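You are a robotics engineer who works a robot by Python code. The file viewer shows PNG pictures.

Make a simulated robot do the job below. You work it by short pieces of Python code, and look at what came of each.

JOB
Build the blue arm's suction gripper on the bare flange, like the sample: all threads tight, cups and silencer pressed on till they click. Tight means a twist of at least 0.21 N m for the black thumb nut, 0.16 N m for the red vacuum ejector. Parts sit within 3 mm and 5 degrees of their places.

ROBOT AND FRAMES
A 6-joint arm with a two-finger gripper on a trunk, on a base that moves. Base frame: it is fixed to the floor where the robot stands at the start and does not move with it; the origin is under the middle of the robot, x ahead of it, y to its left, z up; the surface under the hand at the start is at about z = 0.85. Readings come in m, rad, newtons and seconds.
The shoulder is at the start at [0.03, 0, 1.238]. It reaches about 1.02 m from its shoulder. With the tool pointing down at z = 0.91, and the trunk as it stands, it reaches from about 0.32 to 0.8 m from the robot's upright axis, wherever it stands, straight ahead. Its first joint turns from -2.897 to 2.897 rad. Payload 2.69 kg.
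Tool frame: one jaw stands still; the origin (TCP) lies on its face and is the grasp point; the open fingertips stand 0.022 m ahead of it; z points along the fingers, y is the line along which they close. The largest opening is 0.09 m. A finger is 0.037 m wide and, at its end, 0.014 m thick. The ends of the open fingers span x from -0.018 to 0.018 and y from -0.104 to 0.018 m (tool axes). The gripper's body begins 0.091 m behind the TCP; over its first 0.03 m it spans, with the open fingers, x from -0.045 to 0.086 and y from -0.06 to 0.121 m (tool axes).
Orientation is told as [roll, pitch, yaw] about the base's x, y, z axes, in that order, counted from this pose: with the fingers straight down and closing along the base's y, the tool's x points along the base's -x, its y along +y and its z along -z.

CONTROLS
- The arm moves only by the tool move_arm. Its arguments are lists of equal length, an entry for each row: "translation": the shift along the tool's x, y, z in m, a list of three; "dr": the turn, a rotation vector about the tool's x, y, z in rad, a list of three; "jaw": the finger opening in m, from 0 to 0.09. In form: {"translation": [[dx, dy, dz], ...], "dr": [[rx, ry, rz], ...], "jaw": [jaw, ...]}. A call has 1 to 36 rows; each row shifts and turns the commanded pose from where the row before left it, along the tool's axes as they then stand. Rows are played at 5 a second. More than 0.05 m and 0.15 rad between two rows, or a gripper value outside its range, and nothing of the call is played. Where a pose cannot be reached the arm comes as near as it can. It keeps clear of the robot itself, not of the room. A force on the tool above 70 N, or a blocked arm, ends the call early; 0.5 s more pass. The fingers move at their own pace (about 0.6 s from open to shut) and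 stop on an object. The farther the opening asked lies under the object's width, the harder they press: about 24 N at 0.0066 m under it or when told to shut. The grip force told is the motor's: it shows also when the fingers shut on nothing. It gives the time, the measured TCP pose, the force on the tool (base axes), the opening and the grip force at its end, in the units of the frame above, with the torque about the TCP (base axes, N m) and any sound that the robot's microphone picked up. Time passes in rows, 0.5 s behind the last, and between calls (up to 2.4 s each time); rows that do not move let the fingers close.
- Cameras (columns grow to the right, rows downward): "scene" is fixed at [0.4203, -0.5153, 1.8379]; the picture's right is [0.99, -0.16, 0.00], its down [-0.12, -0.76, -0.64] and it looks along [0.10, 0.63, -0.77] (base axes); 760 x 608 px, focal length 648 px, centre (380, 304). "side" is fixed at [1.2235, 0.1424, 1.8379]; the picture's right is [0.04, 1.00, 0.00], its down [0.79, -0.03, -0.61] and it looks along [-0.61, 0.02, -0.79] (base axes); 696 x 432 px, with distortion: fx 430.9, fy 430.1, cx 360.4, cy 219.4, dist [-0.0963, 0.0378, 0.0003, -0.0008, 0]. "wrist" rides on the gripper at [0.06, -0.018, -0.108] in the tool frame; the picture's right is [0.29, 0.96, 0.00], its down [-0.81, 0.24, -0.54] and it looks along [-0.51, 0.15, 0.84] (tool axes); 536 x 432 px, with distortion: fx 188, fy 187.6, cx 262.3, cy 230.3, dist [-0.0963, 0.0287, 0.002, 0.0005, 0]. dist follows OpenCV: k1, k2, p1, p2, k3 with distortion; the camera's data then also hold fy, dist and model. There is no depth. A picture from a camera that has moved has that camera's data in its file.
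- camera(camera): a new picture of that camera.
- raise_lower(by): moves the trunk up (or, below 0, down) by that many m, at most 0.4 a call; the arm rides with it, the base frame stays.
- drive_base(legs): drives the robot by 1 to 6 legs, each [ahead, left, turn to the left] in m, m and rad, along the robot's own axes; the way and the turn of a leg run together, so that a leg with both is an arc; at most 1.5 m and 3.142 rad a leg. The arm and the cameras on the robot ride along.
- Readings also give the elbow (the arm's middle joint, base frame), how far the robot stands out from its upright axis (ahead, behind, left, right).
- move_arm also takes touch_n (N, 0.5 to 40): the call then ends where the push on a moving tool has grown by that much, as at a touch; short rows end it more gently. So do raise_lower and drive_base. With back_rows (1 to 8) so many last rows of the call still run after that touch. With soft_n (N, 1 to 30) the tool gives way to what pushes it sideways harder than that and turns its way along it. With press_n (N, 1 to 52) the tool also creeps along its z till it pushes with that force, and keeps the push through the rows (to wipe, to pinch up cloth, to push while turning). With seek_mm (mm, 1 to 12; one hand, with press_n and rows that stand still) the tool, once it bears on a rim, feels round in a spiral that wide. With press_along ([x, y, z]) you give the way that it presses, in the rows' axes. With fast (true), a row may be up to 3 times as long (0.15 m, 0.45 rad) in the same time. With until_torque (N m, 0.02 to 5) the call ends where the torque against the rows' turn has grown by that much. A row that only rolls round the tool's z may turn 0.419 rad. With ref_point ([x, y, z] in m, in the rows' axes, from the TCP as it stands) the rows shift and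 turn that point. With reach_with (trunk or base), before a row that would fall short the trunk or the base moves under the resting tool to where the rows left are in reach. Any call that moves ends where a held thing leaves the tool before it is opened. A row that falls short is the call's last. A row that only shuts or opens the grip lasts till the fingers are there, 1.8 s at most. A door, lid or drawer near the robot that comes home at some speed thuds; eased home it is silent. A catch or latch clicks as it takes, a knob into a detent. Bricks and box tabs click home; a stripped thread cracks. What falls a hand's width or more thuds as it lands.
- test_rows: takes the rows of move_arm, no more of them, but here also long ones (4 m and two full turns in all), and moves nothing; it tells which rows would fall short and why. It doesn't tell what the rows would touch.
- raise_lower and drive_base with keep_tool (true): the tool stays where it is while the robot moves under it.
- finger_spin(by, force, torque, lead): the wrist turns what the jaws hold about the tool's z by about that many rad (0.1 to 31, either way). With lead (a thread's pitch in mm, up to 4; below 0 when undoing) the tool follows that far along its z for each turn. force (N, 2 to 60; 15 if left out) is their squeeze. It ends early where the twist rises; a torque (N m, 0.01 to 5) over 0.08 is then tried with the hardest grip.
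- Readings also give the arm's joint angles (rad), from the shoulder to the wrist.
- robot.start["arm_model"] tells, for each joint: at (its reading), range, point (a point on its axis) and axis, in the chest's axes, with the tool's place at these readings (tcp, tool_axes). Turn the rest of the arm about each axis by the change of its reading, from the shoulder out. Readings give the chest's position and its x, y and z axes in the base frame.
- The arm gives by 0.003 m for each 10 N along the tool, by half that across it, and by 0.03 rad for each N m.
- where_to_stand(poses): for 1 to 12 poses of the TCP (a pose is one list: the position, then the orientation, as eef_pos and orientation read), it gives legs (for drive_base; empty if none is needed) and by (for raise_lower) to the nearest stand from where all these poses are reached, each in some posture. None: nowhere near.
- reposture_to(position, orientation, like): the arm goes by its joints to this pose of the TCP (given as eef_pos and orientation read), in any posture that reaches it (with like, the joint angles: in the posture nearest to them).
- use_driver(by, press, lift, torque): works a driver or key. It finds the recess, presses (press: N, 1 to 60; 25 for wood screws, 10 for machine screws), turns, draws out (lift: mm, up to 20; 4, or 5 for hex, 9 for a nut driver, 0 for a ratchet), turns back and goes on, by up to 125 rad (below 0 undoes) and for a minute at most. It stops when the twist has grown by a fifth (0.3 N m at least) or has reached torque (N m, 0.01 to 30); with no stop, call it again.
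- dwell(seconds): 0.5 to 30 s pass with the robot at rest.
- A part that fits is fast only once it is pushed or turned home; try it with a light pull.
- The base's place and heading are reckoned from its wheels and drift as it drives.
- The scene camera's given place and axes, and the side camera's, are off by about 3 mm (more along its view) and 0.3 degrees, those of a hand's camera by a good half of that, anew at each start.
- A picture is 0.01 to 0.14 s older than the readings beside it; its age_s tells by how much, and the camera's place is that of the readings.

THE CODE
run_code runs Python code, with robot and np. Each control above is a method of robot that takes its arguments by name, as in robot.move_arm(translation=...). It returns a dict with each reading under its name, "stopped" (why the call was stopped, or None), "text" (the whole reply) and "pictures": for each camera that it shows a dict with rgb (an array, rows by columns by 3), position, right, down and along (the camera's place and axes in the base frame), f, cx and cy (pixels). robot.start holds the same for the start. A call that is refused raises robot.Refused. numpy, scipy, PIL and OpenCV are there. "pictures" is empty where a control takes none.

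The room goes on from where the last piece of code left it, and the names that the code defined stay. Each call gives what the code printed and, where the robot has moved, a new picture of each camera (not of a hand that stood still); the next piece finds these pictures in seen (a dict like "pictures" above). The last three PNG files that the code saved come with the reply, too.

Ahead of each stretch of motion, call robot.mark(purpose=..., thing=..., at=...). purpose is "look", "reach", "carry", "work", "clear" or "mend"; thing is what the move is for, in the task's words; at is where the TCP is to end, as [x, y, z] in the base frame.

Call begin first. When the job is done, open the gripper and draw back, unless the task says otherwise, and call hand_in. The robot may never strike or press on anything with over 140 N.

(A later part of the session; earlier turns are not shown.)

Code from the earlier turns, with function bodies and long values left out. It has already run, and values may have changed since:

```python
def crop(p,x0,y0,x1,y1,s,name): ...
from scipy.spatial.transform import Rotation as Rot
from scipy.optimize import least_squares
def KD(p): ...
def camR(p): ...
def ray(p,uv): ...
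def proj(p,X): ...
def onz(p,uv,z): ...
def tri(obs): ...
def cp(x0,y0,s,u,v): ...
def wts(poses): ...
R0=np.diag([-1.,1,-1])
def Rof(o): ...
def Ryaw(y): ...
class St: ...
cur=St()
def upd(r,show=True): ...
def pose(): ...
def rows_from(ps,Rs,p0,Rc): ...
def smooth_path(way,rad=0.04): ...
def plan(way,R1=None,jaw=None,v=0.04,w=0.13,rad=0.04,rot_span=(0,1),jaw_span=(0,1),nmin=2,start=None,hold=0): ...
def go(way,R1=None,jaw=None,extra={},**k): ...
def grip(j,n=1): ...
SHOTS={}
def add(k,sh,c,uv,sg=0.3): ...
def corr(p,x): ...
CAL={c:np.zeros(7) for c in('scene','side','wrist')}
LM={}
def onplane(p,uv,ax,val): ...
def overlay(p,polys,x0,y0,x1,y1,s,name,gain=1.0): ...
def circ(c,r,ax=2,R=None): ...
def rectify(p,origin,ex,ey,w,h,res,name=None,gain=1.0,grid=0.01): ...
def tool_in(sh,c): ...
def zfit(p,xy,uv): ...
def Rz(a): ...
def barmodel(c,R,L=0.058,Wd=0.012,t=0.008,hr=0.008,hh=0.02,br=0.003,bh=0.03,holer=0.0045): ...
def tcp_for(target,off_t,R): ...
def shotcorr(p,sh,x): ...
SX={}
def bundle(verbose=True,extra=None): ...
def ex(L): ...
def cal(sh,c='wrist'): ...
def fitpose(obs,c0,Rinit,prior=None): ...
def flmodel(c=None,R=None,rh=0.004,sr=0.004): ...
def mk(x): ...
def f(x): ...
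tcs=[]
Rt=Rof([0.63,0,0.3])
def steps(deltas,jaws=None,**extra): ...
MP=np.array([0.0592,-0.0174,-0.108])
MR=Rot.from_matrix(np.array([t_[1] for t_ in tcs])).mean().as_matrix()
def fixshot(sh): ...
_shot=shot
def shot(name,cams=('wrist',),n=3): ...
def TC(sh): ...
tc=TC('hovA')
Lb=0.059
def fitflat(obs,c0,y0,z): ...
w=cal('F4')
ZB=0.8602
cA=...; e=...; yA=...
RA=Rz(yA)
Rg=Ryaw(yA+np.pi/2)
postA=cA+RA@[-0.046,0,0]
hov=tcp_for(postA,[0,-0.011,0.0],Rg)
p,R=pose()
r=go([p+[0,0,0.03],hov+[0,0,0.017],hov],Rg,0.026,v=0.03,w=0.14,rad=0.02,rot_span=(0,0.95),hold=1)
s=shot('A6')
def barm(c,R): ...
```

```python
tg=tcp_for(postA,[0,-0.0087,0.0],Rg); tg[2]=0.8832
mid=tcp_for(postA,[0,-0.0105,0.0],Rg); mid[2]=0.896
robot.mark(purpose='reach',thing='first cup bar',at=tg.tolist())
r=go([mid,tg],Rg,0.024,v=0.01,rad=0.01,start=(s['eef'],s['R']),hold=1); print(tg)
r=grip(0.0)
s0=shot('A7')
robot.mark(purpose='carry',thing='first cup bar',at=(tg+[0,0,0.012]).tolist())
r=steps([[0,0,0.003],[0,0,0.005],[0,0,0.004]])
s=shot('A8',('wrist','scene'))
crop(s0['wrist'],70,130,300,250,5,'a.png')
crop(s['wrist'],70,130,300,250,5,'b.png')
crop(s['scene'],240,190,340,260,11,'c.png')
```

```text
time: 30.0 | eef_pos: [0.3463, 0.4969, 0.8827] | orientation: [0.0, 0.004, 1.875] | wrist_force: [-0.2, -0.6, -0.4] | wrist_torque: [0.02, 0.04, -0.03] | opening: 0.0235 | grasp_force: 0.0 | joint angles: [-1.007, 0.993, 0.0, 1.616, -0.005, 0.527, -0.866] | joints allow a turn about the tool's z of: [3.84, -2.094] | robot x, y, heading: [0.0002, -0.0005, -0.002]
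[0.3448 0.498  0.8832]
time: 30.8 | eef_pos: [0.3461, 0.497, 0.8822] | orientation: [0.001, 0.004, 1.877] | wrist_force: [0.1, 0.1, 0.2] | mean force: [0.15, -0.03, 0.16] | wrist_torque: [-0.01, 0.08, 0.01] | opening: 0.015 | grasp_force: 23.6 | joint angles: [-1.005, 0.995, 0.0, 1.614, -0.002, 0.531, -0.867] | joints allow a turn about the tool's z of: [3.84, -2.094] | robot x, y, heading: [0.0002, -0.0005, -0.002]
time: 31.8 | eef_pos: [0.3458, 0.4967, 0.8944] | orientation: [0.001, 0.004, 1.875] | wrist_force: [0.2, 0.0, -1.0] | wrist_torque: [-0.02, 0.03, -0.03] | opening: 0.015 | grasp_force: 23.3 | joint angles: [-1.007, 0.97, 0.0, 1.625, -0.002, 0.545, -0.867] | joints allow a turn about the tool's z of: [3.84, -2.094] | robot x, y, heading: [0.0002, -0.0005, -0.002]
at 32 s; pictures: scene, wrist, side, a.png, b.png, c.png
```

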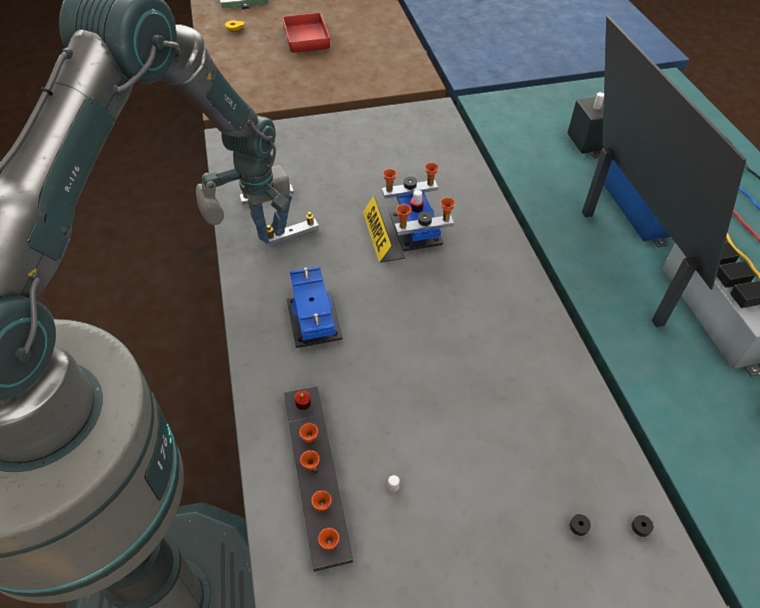

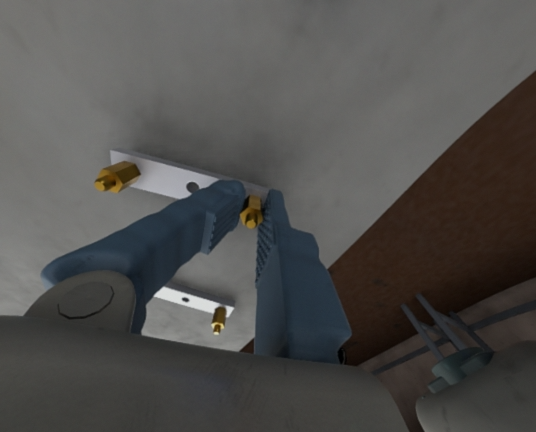

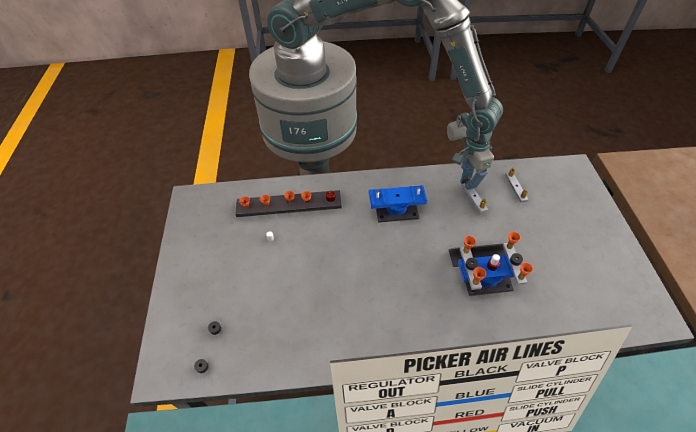

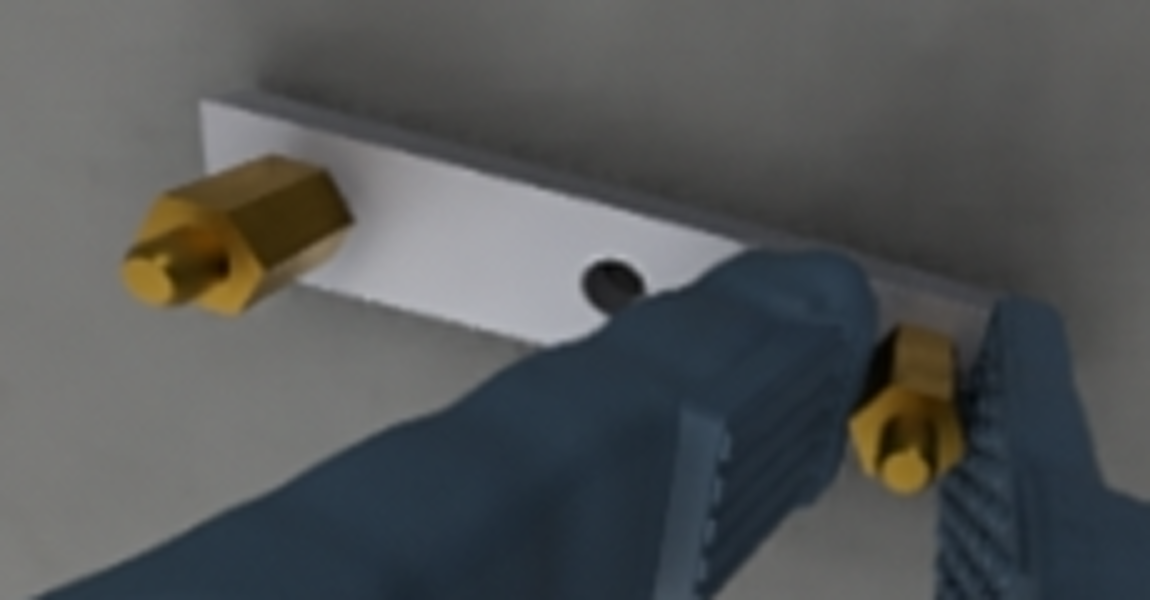

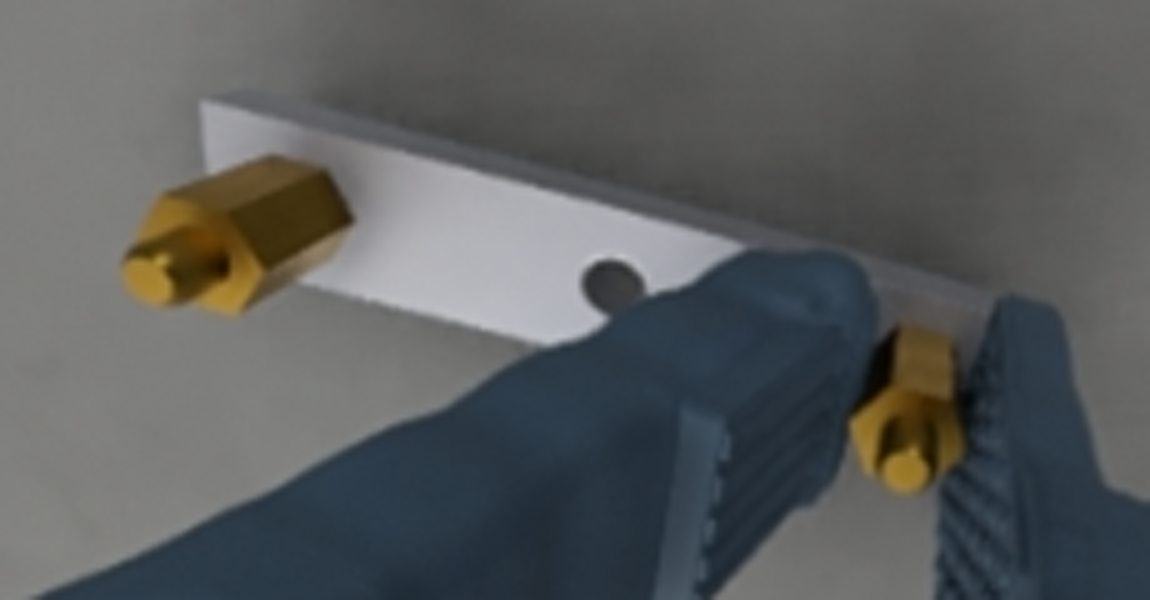

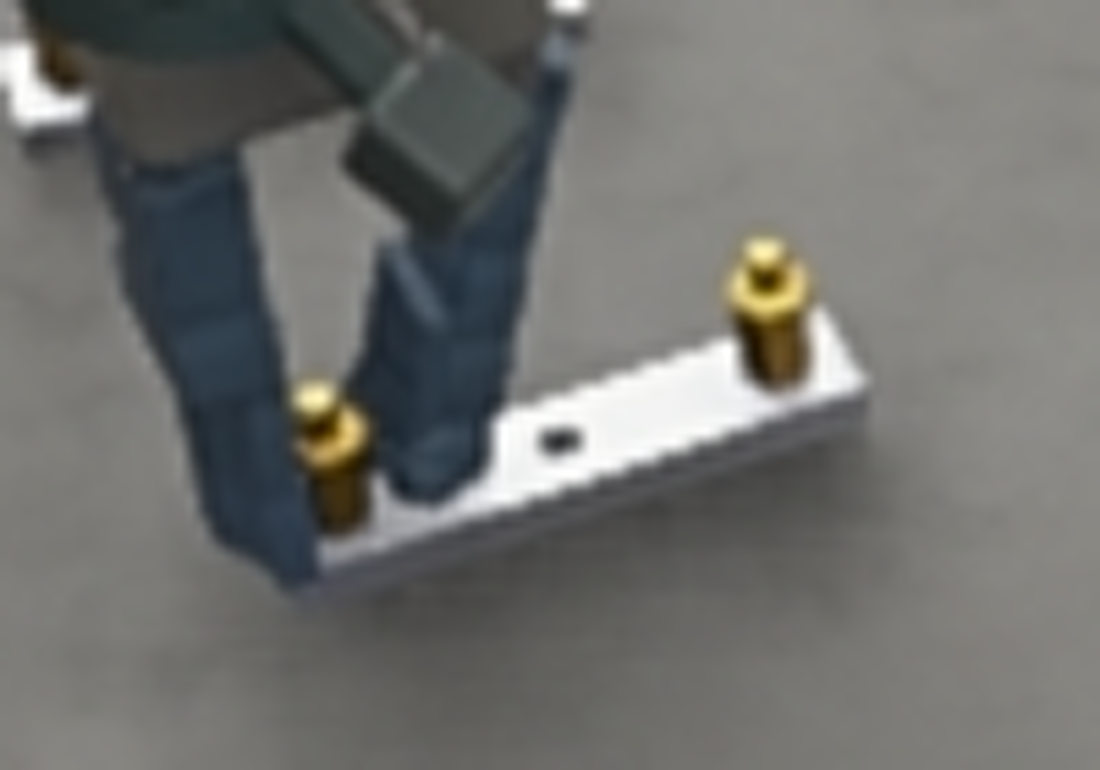

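```python
tc=TC('A8')
Rbt0=(Ryaw(np.pi/2)).T@np.eye(3)
def c5(u,v): return cp(70,130,5,u,v)
obs=[(tc,[0,0,0],c5(613,287)),(tc,[-.046,0,.0305],c5(907,472)),(tc,[.046,0,.0305],c5(150,280)),(tc,[Lb,-.012,0],c5(201,100)),(tc,[.046-.008,0,0],c5(355,220)),(tc,[.046-.008,0,.021],c5(264,270))]
hb,Rbt,e=fitpose(obs,[0,-0.054,0.0225],Rbt0,prior=np.array([.01,.01,.0005,.01,.01,.1])); print(hb,Rot.from_matrix(Rbt@Rbt0.T).as_rotvec(),e)
yF=np.arctan2(-(LM['studP']-LM['studM'])[0],(LM['studP']-LM['studM'])[1]); RF=Rz(yF)
dy=Rot.from_matrix(Rbt@Rbt0.T).as_rotvec()[2]
Rp=Ryaw(yF+np.pi/2+dy); print(Rot.from_matrix(Rp@Rbt).as_euler('xyz'),yF)
t=tcp_for(LM['studM']+RF@[0,0.024,0],hb,Rp); t[2]=0.975
p,R=pose()
robot.mark(purpose='carry',thing='first cup bar',at=t.tolist())
r=go([[p[0],p[1]-0.01,0.99],t+RF@[0,0.05,0.015],t],Rp,v=0.028,rad=0.07,rot_span=(0.1,0.9),hold=1); print(t)
s=shot('A9')
def held(s,c,Rt_): return s['eef']+s['R']@c,s['R']@Rt_
overlay(cal('A9'),barm(*held(s,hb,Rbt))+flmodel(),70,90,310,270,5,'a.png')
crop(s['wrist'],70,90,310,270,5,'b.png')
```

```text
[ 0.0005 -0.0532  0.0222] [0.0089 0.0055 0.0045] [ 0.2  0.2 -0.3 -0.2 -0.4  0.   0.  -0.2  0.1  0.2  0.4 -0.   0.   0.  -0.2  0.4  0.2  0. ]
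[-0.0054 -0.0089  0.0752] 0.07514452715667559
time: 35.4 | eef_pos: [0.3707, 0.2399, 0.9725] | orientation: [-0.001, -0.007, 1.652] | wrist_force: [0.0, 0.2, -1.7] | wrist_torque: [-0.01, 0.04, 0.0] | opening: 0.015 | grasp_force: 23.6 | joint angles: [-0.613, 0.581, 0.0, 2.239, 0.017, 0.312, -1.056] | joints allow a turn about the tool's z of: [4.014, -1.92] | robot x, y, heading: [0.0002, -0.0005, -0.002]
[0.3709 0.2402 0.975 ]
at 35 s; pictures: scene, wrist, side, a.png, b.png
```

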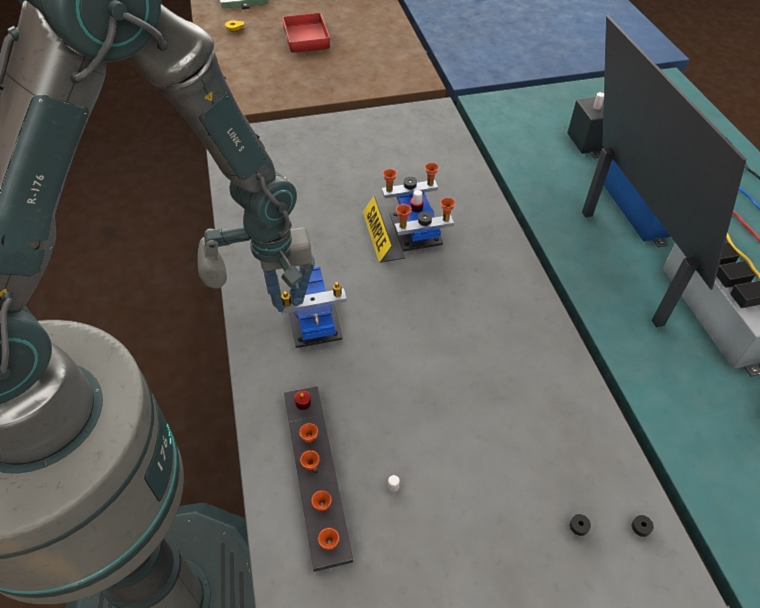

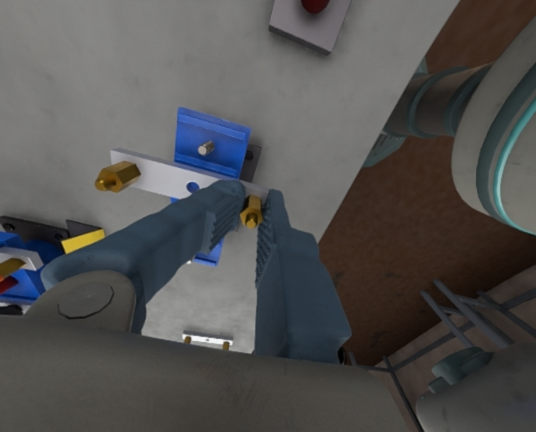

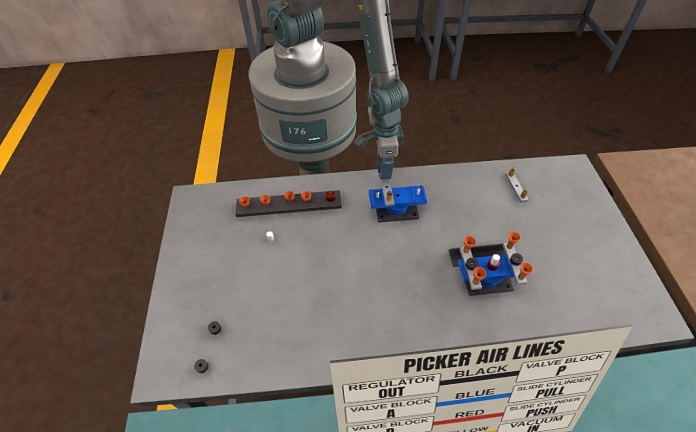

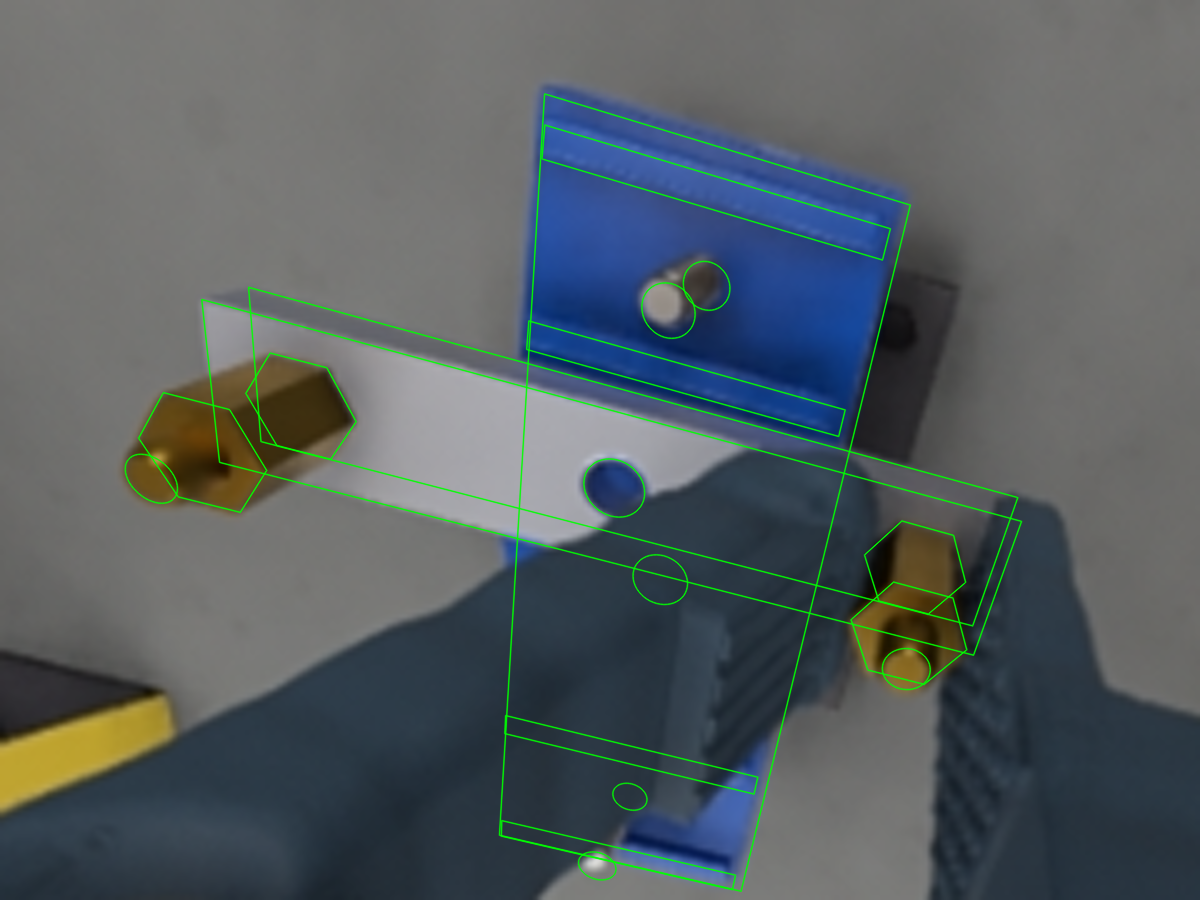

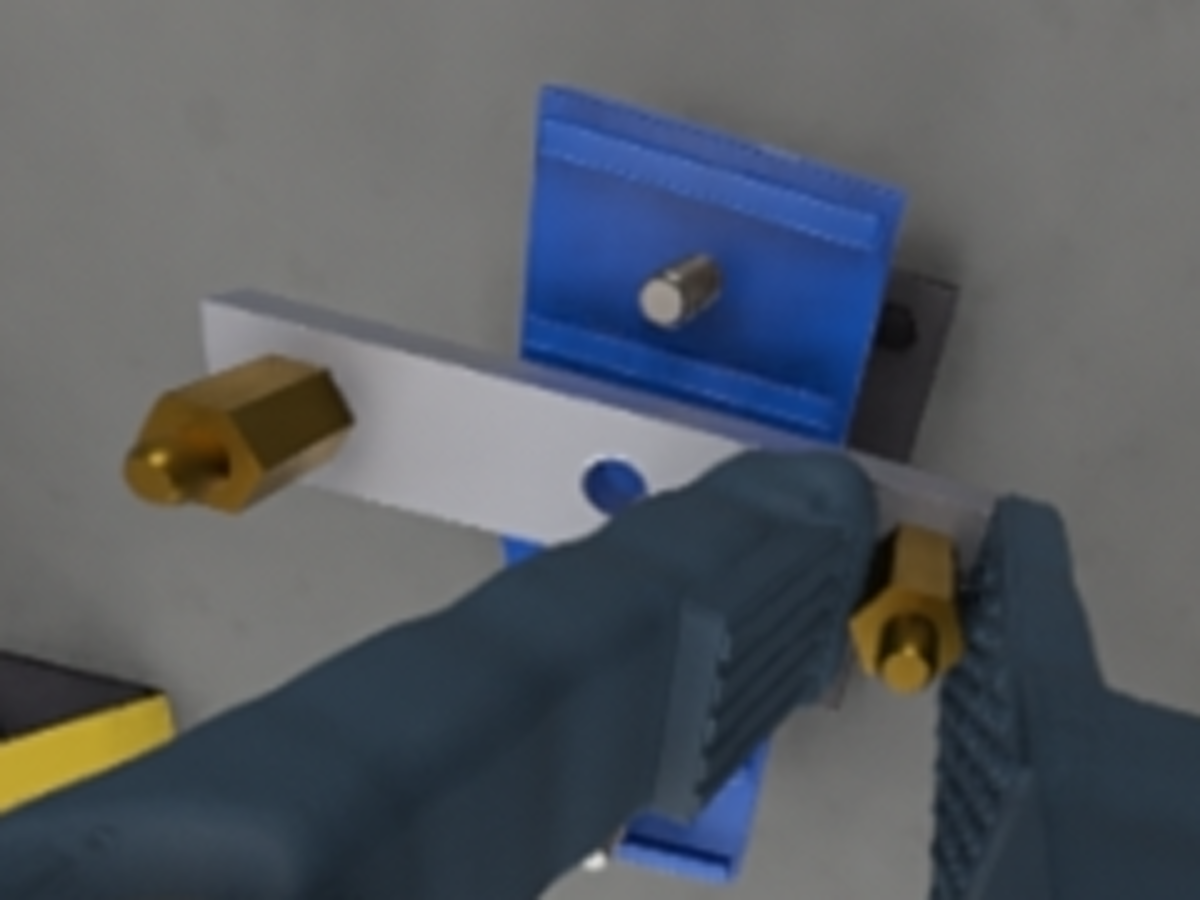

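```python
def c5(u,v): return cp(70,90,5,u,v)
add('studM','A9','wrist',c5(662,302),.2); add('fc4','A9','wrist',c5(542,83),.5); add('fc3','A9','wrist',c5(909,193),.5); add('studP','A9','wrist',c5(595,858),.4); add('fc1','A9','wrist',c5(734,885),.6)
bundle(['hole','studM','studP'],ex)
def tpose(name):
    sh=SHOTS[name]; x=SX.get(name,np.zeros(6))
    return sh['eef']+x[:3],Rot.from_rotvec(x[3:]).as_matrix()@sh['R']
yF=np.arctan2(-(LM['studP']-LM['studM'])[0],(LM['studP']-LM['studM'])[1]); RF=Rz(yF)
tc=TC('A9')
obs=[(tc,[0,0,0],c5(614,488)),(tc,[0,0,0],c5(614,488)),(tc,[-.046,0,.0305],c5(907,672)),(tc,[.046,0,.0305],c5(151,479)),(tc,[Lb,-.012,0],c5(202,301)),(tc,[.046-.008,0,0],c5(355,420)),(tc,[.046-.008,0,.021],c5(264,470))]
hb,Rbt,e=fitpose(obs,[0,-0.054,0.0225],Rbt0,prior=np.array([.01,.01,.0005,.005,.005,.1])); print(hb,Rot.from_matrix(Rbt@Rbt0.T).as_rotvec(),e)
p,R=tpose('A9'); print(p,Rot.from_matrix(R@R0).as_euler('xyz'))
stud=onz(cal('A9'),c5(662,302),LM['studM'][2]); print(stud,p+R@hb)
Rp=Ryaw(yF+np.pi/2+Rot.from_matrix(Rbt@Rbt0.T).as_rotvec()[2])
t=tcp_for(stud+[0,0,0.0125],hb,Rp); print(t)
robot.mark(purpose='carry',thing='first cup bar',at=t.tolist())
r=go([t],Rp,v=0.01,start=(p,R),hold=1)
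s=shot('A10')
overlay(cal('A10'),barm(*held(s,hb,Rbt))+flmodel(),140,120,280,220,9,'a.png')
crop(s['wrist'],140,120,280,220,9,'b.png')
```

```text
cost 27.530969443713552 164
scene [ 0.0006 -0.0001 -0.0025  0.0008 -0.0016  0.0017 -0.2507] [0.0016 0.0016 0.0023 0.0013 0.0014 0.0018 0.2469]
side [-0.0002  0.0005  0.0032  0.0016  0.0001 -0.0005 -0.2731] [0.0017 0.0017 0.0021 0.0015 0.0015 0.0016 0.2449]
wrist [-0.      0.0012 -0.0004  0.0009  0.0025 -0.001  -0.1738] [0.0005 0.0006 0.0007 0.0016 0.0016 0.0015 0.2067]
A2 [ 0.0001 -0.0001  0.0003 -0.0002  0.0002 -0.    ]
A5 [ 0.0002  0.0004 -0.      0.0009  0.0001 -0.    ]
A9 [-0.      0.0001  0.0001  0.0007 -0.0003 -0.    ]
F4 [-0.0002 -0.0001 -0.     -0.0003  0.0003  0.0005]
hovA [-0.0003 -0.     -0.0003 -0.0004  0.0004 -0.001 ]
start [ 0.0002 -0.0002  0.     -0.0008 -0.0015 -0.0009]
hole [0.4225 0.2776 0.9116] [0.0004 0.0004 0.0008]
studM [0.4269 0.22   0.9357] [0.0004 0.0004 0.0008]
studP [0.4181 0.335  0.9357] [0.0004 0.0005 0.0008]
[-0.0004 -0.0534  0.0221] [0.0043 0.0016 0.0025] [ 0.   0.1  0.   0.1 -0.3 -0.2 -0.6  0.1  0.2 -0.3  0.3  0.3  0.5 -0.1 -0.   0.  -0.3  0.3  0.1  0. ]
[0.3715 0.2396 0.9727] [-0.0009 -0.0077  1.6512]
[0.427  0.2201 0.9357] [0.4246 0.2445 0.9506]
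[0.3738 0.2154 0.9703]
time: 36.5 | eef_pos: [0.3723, 0.2162, 0.9716] | orientation: [-0.005, 0.003, 1.641] | wrist_force: [0.4, 0.3, -1.6] | wrist_torque: [-0.04, 0.07, 0.02] | opening: 0.015 | grasp_force: 23.6 | joint angles: [-0.567, 0.574, 0.0, 2.271, -0.021, 0.291, -1.054] | joints allow a turn about the tool's z of: [4.014, -1.92] | robot x, y, heading: [0.0002, -0.0005, -0.002]
at 37 s; pictures: scene, wrist, side, a.png, b.png
```

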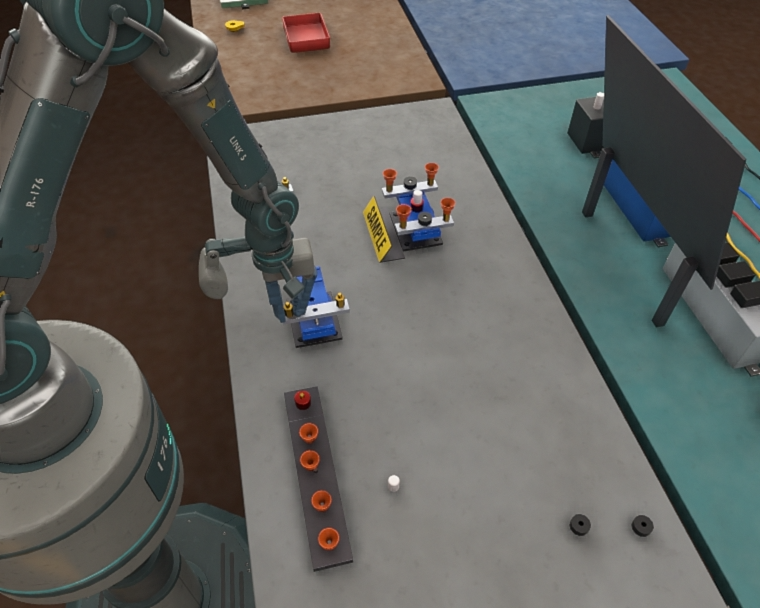

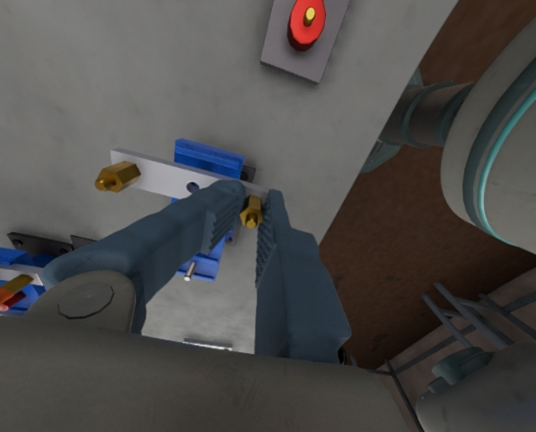

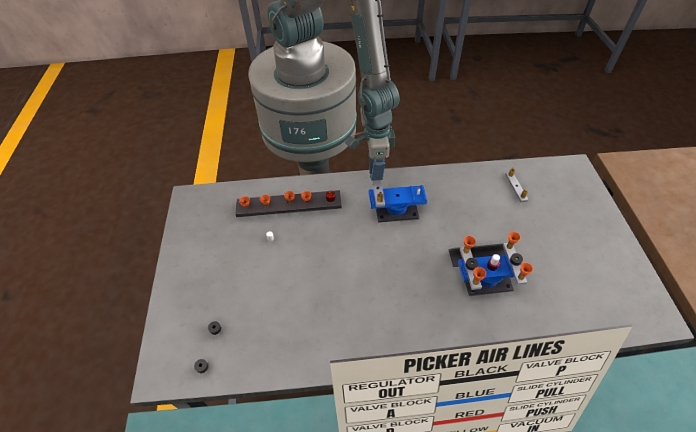

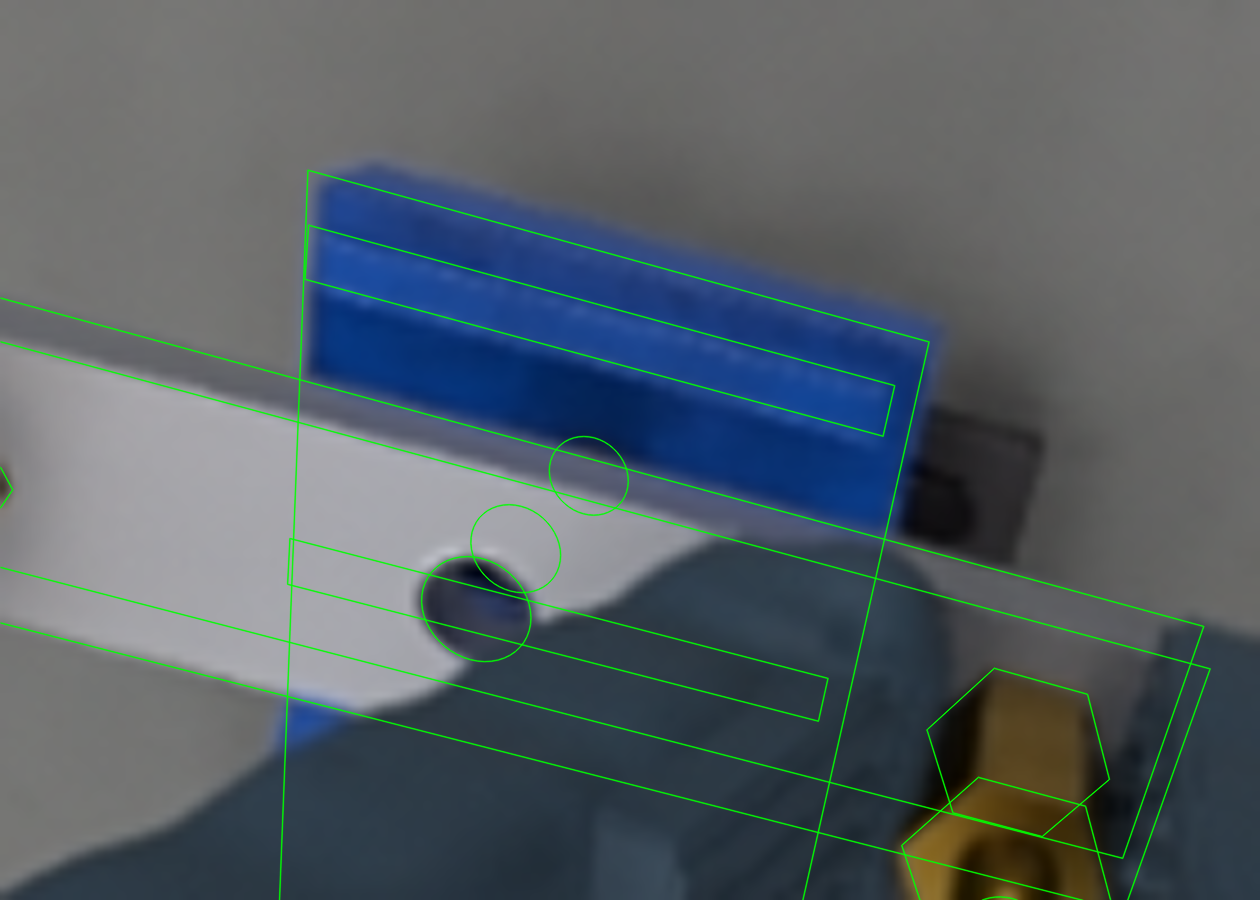

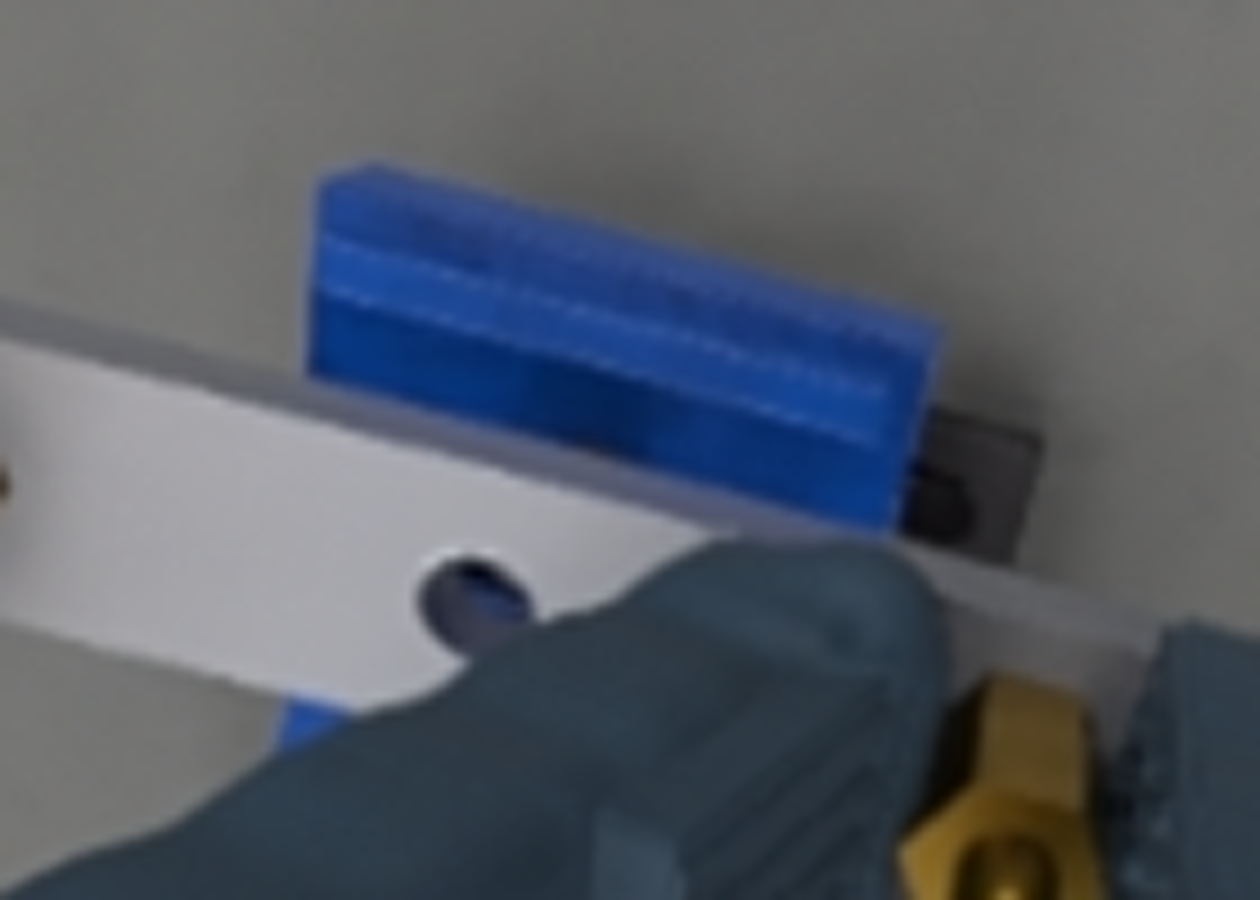

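```python
from scipy.ndimage import map_coordinates, gaussian_filter
def lum(p): return p['rgb'].astype(float)@np.array([.299,.587,.114])
def samp(img,uv): return map_coordinates(img,[uv[:,1],uv[:,0]],order=3,mode='nearest')
def profile(p,a,b,dirv,rng=0.003,n=61,img=None):
    img=lum(p) if img is None else img
    ts=np.linspace(-rng,rng,n); L=np.linspace(0,1,25)[:,None]*(np.array(b)-np.array(a))+np.array(a)
    X=(L[None]+ts[:,None,None]*np.array(dirv)).reshape(-1,3)
    return ts,samp(img,proj(p,X)).reshape(n,-1).mean(1)
def edge(p,a,b,dirv,rng=0.003,sign=0,img=None):
    ts,v=profile(p,a,b,dirv,rng,img=img); g=np.gradient(v); g=np.abs(g) if sign==0 else g*sign
    i=g.argmax(); m=(np.abs(ts-ts[i])<0.0008); wg=np.clip(g-0.4*g[i],0,None)*m
    return round(float((ts*wg).sum()/wg.sum()*1000),2),round(float(g[i]),2)
def F(x,y,z): return LM['hole']+RF@np.array([x,y,z])
for nm in('A9','A10'):
    w=cal(nm)
    print(nm,'x+',edge(w,F(.03,-.078,0),F(.03,-.064,0),RF[:,0]),'x-',edge(w,F(-.03,-.078,0),F(-.03,-.064,0),RF[:,0]),
      'rib in',edge(w,F(-.02,-.071,.004),F(.02,-.071,.004),RF[:,1],sign=-1),'rib out',edge(w,F(-.02,-.076,.004),F(.02,-.076,.004),RF[:,1],sign=1,rng=.002))
w=cal('A9'); print('rib2 in',edge(w,F(-.02,-.045,.004),F(.02,-.045,.004),RF[:,1],sign=1))
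print(RF.T@(held(s,hb,Rbt)[0]-LM['studM']),s['ori'])
crop(s['wrist'],160,240,240,300,12,'a.png')
crop(s['wrist'],250,0,360,100,10,'b.png')
```

```text
A9 x+ (-0.16, 3.1) x- (-0.82, 0.47) rib in (0.76, 1.69) rib out (0.46, 1.9)
A10 x+ (-1.04, 3.7) x- (-1.41, 1.55) rib in (1.1, 2.56) rib out (0.36, 1.08)
rib2 in (0.16, 2.13)
[-0.001   0.0003  0.0136] [-0.004   0.003   1.6412]
at 37 s; pictures: a.png, b.png
```

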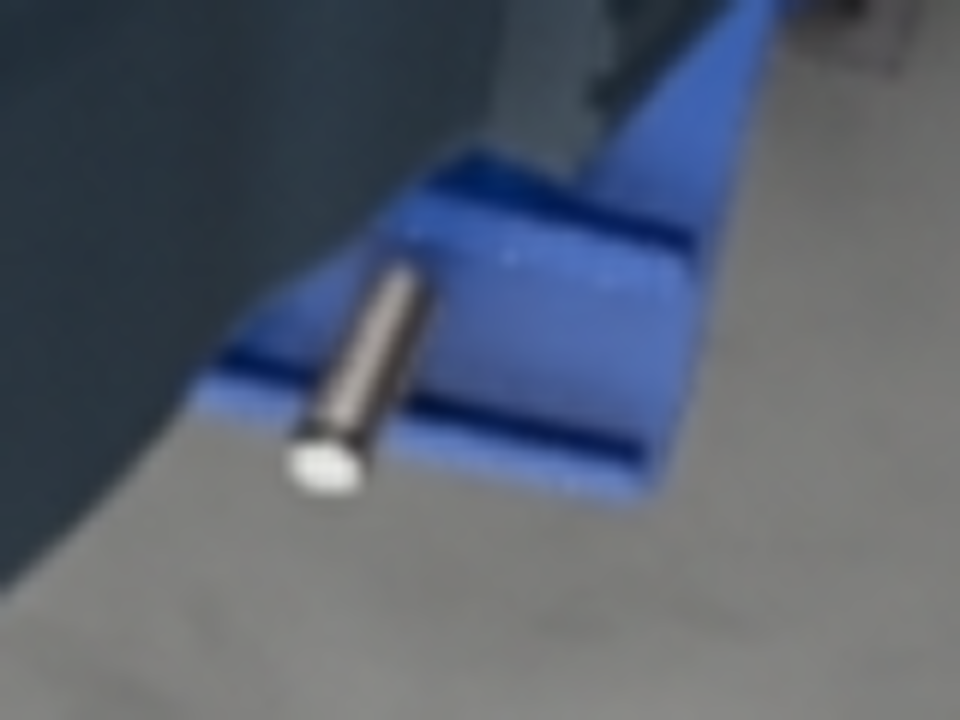

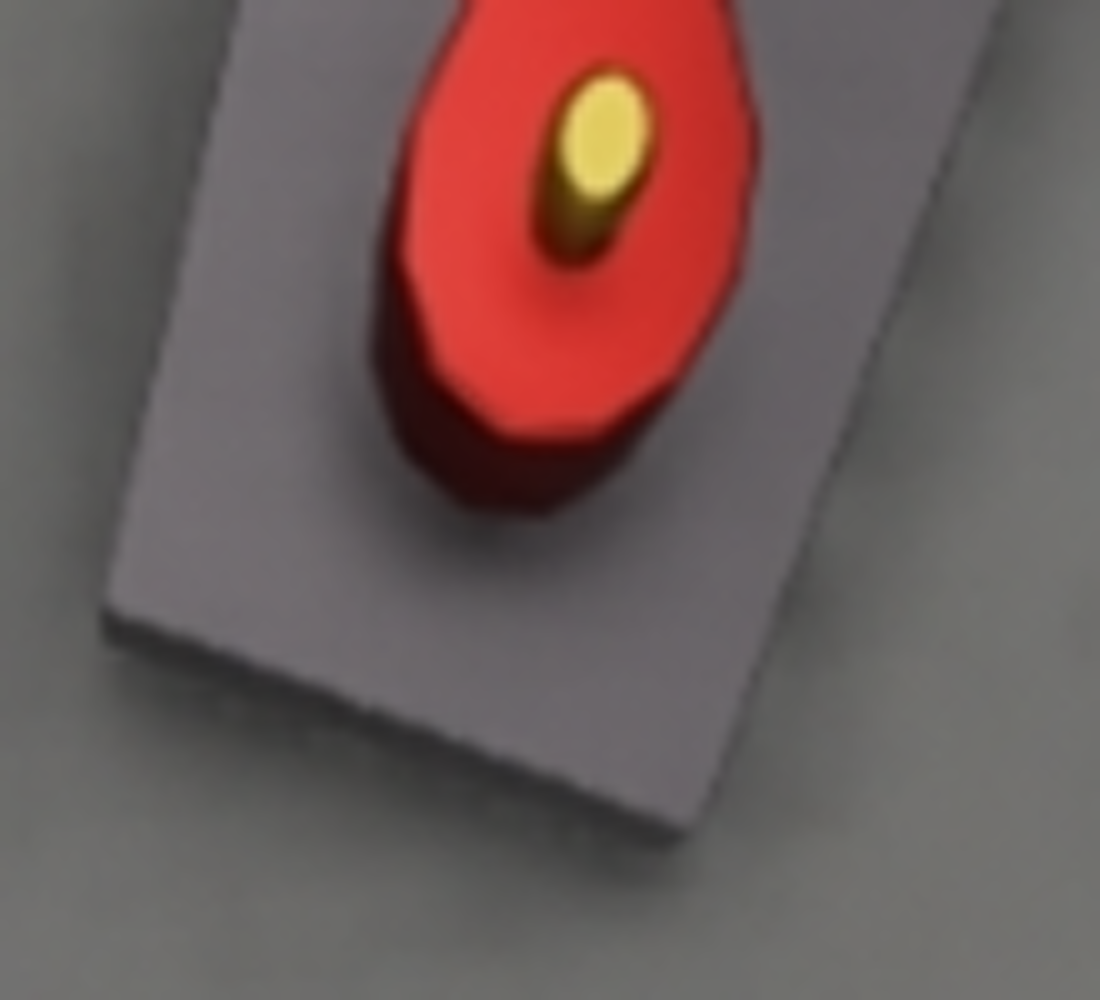

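```python
add('studP','A10','wrist',cp(160,240,12,325,467),.3); add('ejtip','A10','wrist',cp(250,0,10,604,135),.4); add('tray1','A10','wrist',cp(250,0,10,103,603),.5); add('tray2','A10','wrist',cp(250,0,10,690,832),.5)
add('fc4','A10','wrist',cp(140,120,9,317,181),.6)
p,R=pose()
robot.mark(purpose='carry',thing='first cup bar',at=[p[0],p[1],0.944])
r=steps([[0.0003,0,-0.002]]+[[0,0,-0.0015]]*4+[[0,0,-0.003]]*4+[[0,0,-0.0015]]*8,touch_n=3.0)
s=shot('A11',('wrist','scene'))
overlay(cal('A11'),barm(*held(s,hb,Rbt))+flmodel(),70,110,310,270,5,'a.png')
crop(s['scene'],260,270,370,360,10,'b.png')
```

```text
time: 40.1 | eef_pos: [0.3729, 0.2163, 0.9447] | orientation: [-0.004, 0.003, 1.641] | wrist_force: [-0.2, -0.4, -1.6] | wrist_torque: [0.01, 0.04, 0.02] | opening: 0.015 | grasp_force: 23.6 | joint angles: [-0.567, 0.644, 0.0, 2.26, -0.026, 0.232, -1.051] | joints allow a turn about the tool's z of: [4.014, -1.92] | robot x, y, heading: [0.0002, -0.0005, -0.002] | stopped in row 16: the force on the tool changed by as much as was asked; the commanded pose now lies on the row's line, as far along as the tool got
at 40 s; pictures: scene, wrist, side, a.png, b.png
```

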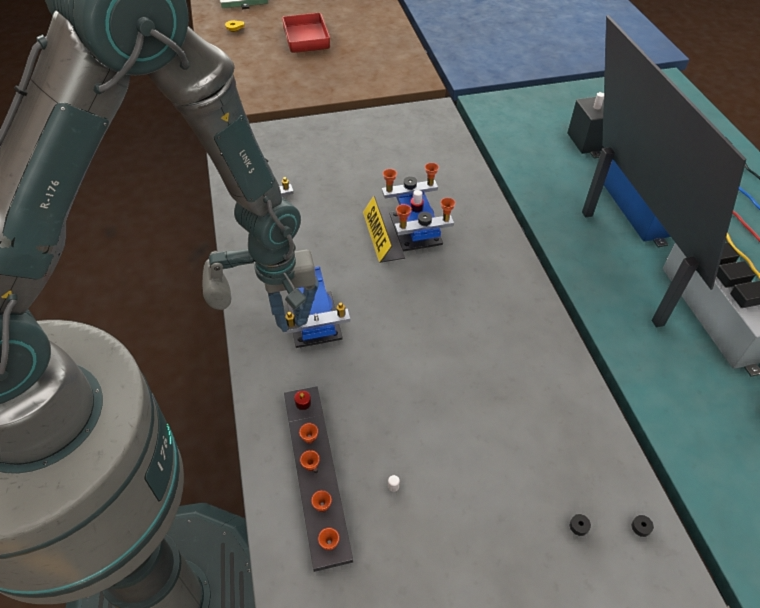

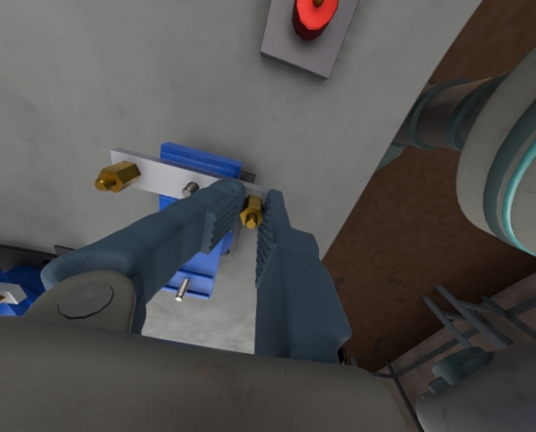

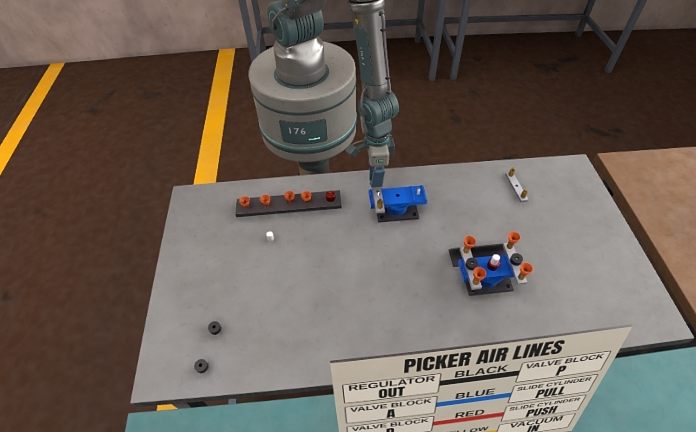

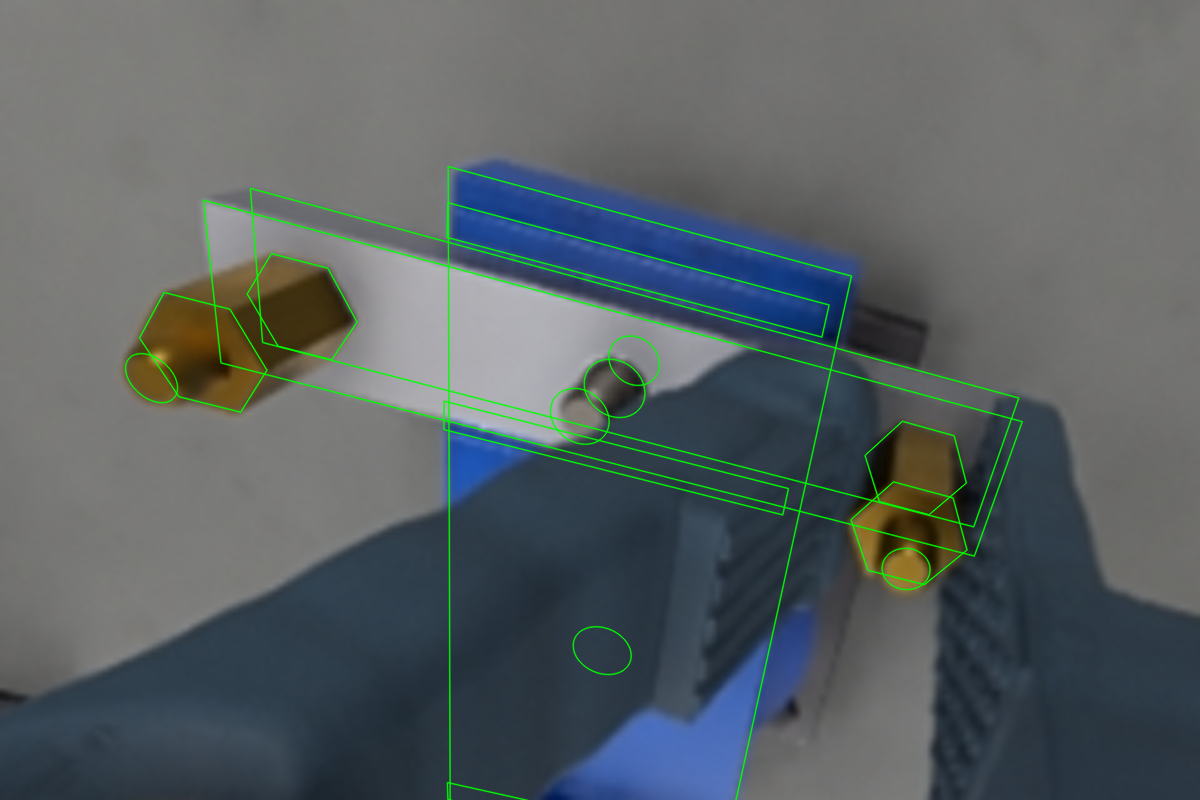

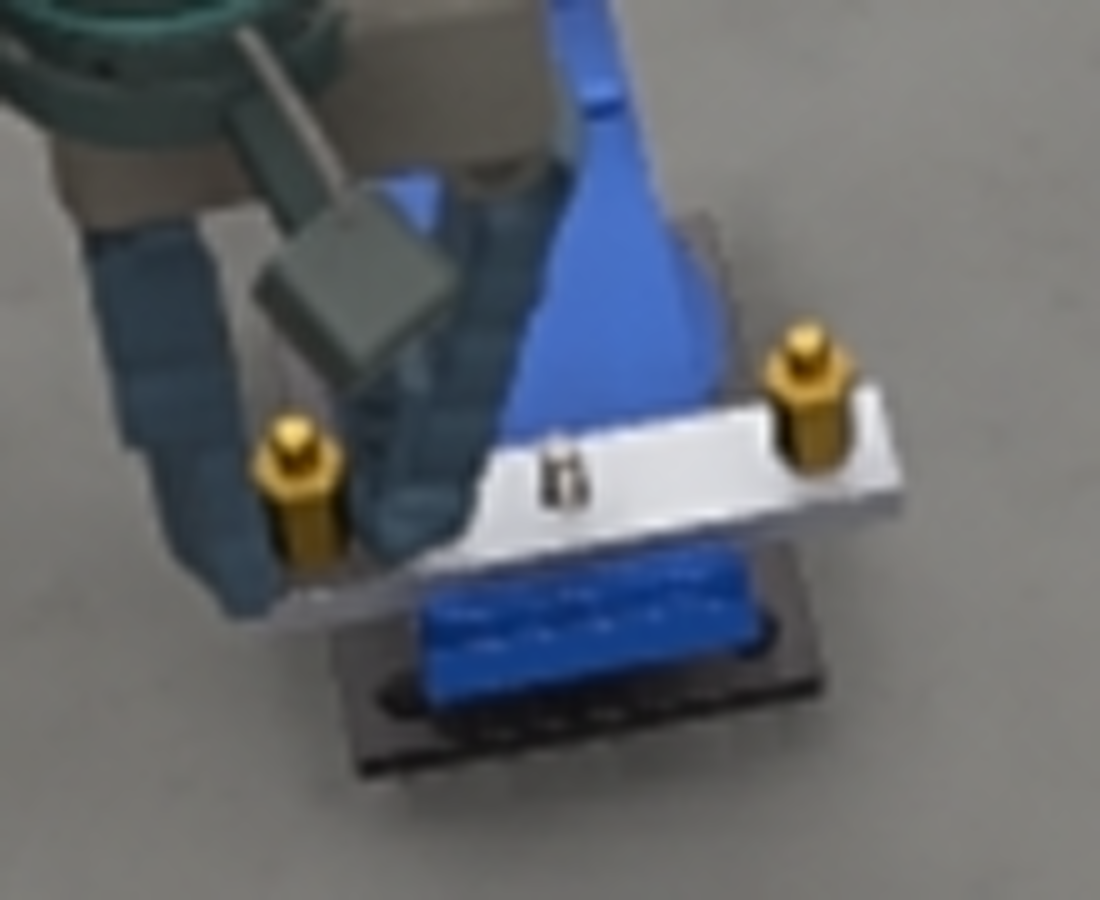

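```python
p,R=pose()
robot.mark(purpose='clear',thing='first cup bar',at=(p+[0,0,0.04]).tolist())
r=grip(0.021)
yB=np.arctan2(*(LM['B2']-LM['B1'])[[1,0]]); RB=Rz(yB); cB=LM['barB'].copy()
Rg=Ryaw(yB+np.pi/2); postB=cB+RB@[-0.046,0,0]
hov=tcp_for(postB,[0,-0.011,0.0],Rg); hov[2]=0.919
robot.mark(purpose='reach',thing='second cup bar',at=hov.tolist())
r=go([p+R@[0,0.002,-0.01],p+R@[0,0.002,-0.055],hov+[0,0,0.05],hov],Rg,0.026,v=0.042,rad=0.025,rot_span=(0.15,0.9),jaw_span=(0.2,0.3),hold=1); print(hov)
s=shot('B1')
overlay(cal('B1'),barm(cB,RB),100,120,300,230,6,'a.png')
```

```text
time: 41.5 | eef_pos: [0.3732, 0.2162, 0.9444] | orientation: [-0.004, 0.005, 1.641] | wrist_force: [-1.6, -0.7, 4.5] | mean force: [-0.3, -0.15, 0.22] | wrist_torque: [0.04, 0.01, 0.01] | opening: 0.0209 | grasp_force: 0.0 | joint angles: [-0.565, 0.648, 0.0, 2.257, -0.024, 0.234, -1.052] | joints allow a turn about the tool's z of: [4.014, -1.92] | robot x, y, heading: [0.0002, -0.0005, -0.002]
time: 45.3 | eef_pos: [0.2924, 0.6484, 0.9201] | orientation: [0.002, -0.001, 1.729] | wrist_force: [-0.2, -0.2, 0.0] | wrist_torque: [0.0, 0.0, -0.03] | opening: 0.0261 | grasp_force: 0.0 | joint angles: [-1.187, 1.138, 0.0, 1.136, 0.002, 0.864, -0.543] | joints allow a turn about the tool's z of: [3.491, -2.443] | robot x, y, heading: [0.0002, -0.0005, -0.002]
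[0.2948 0.649  0.919 ]
at 45 s; pictures: scene, wrist, side, a.png
```

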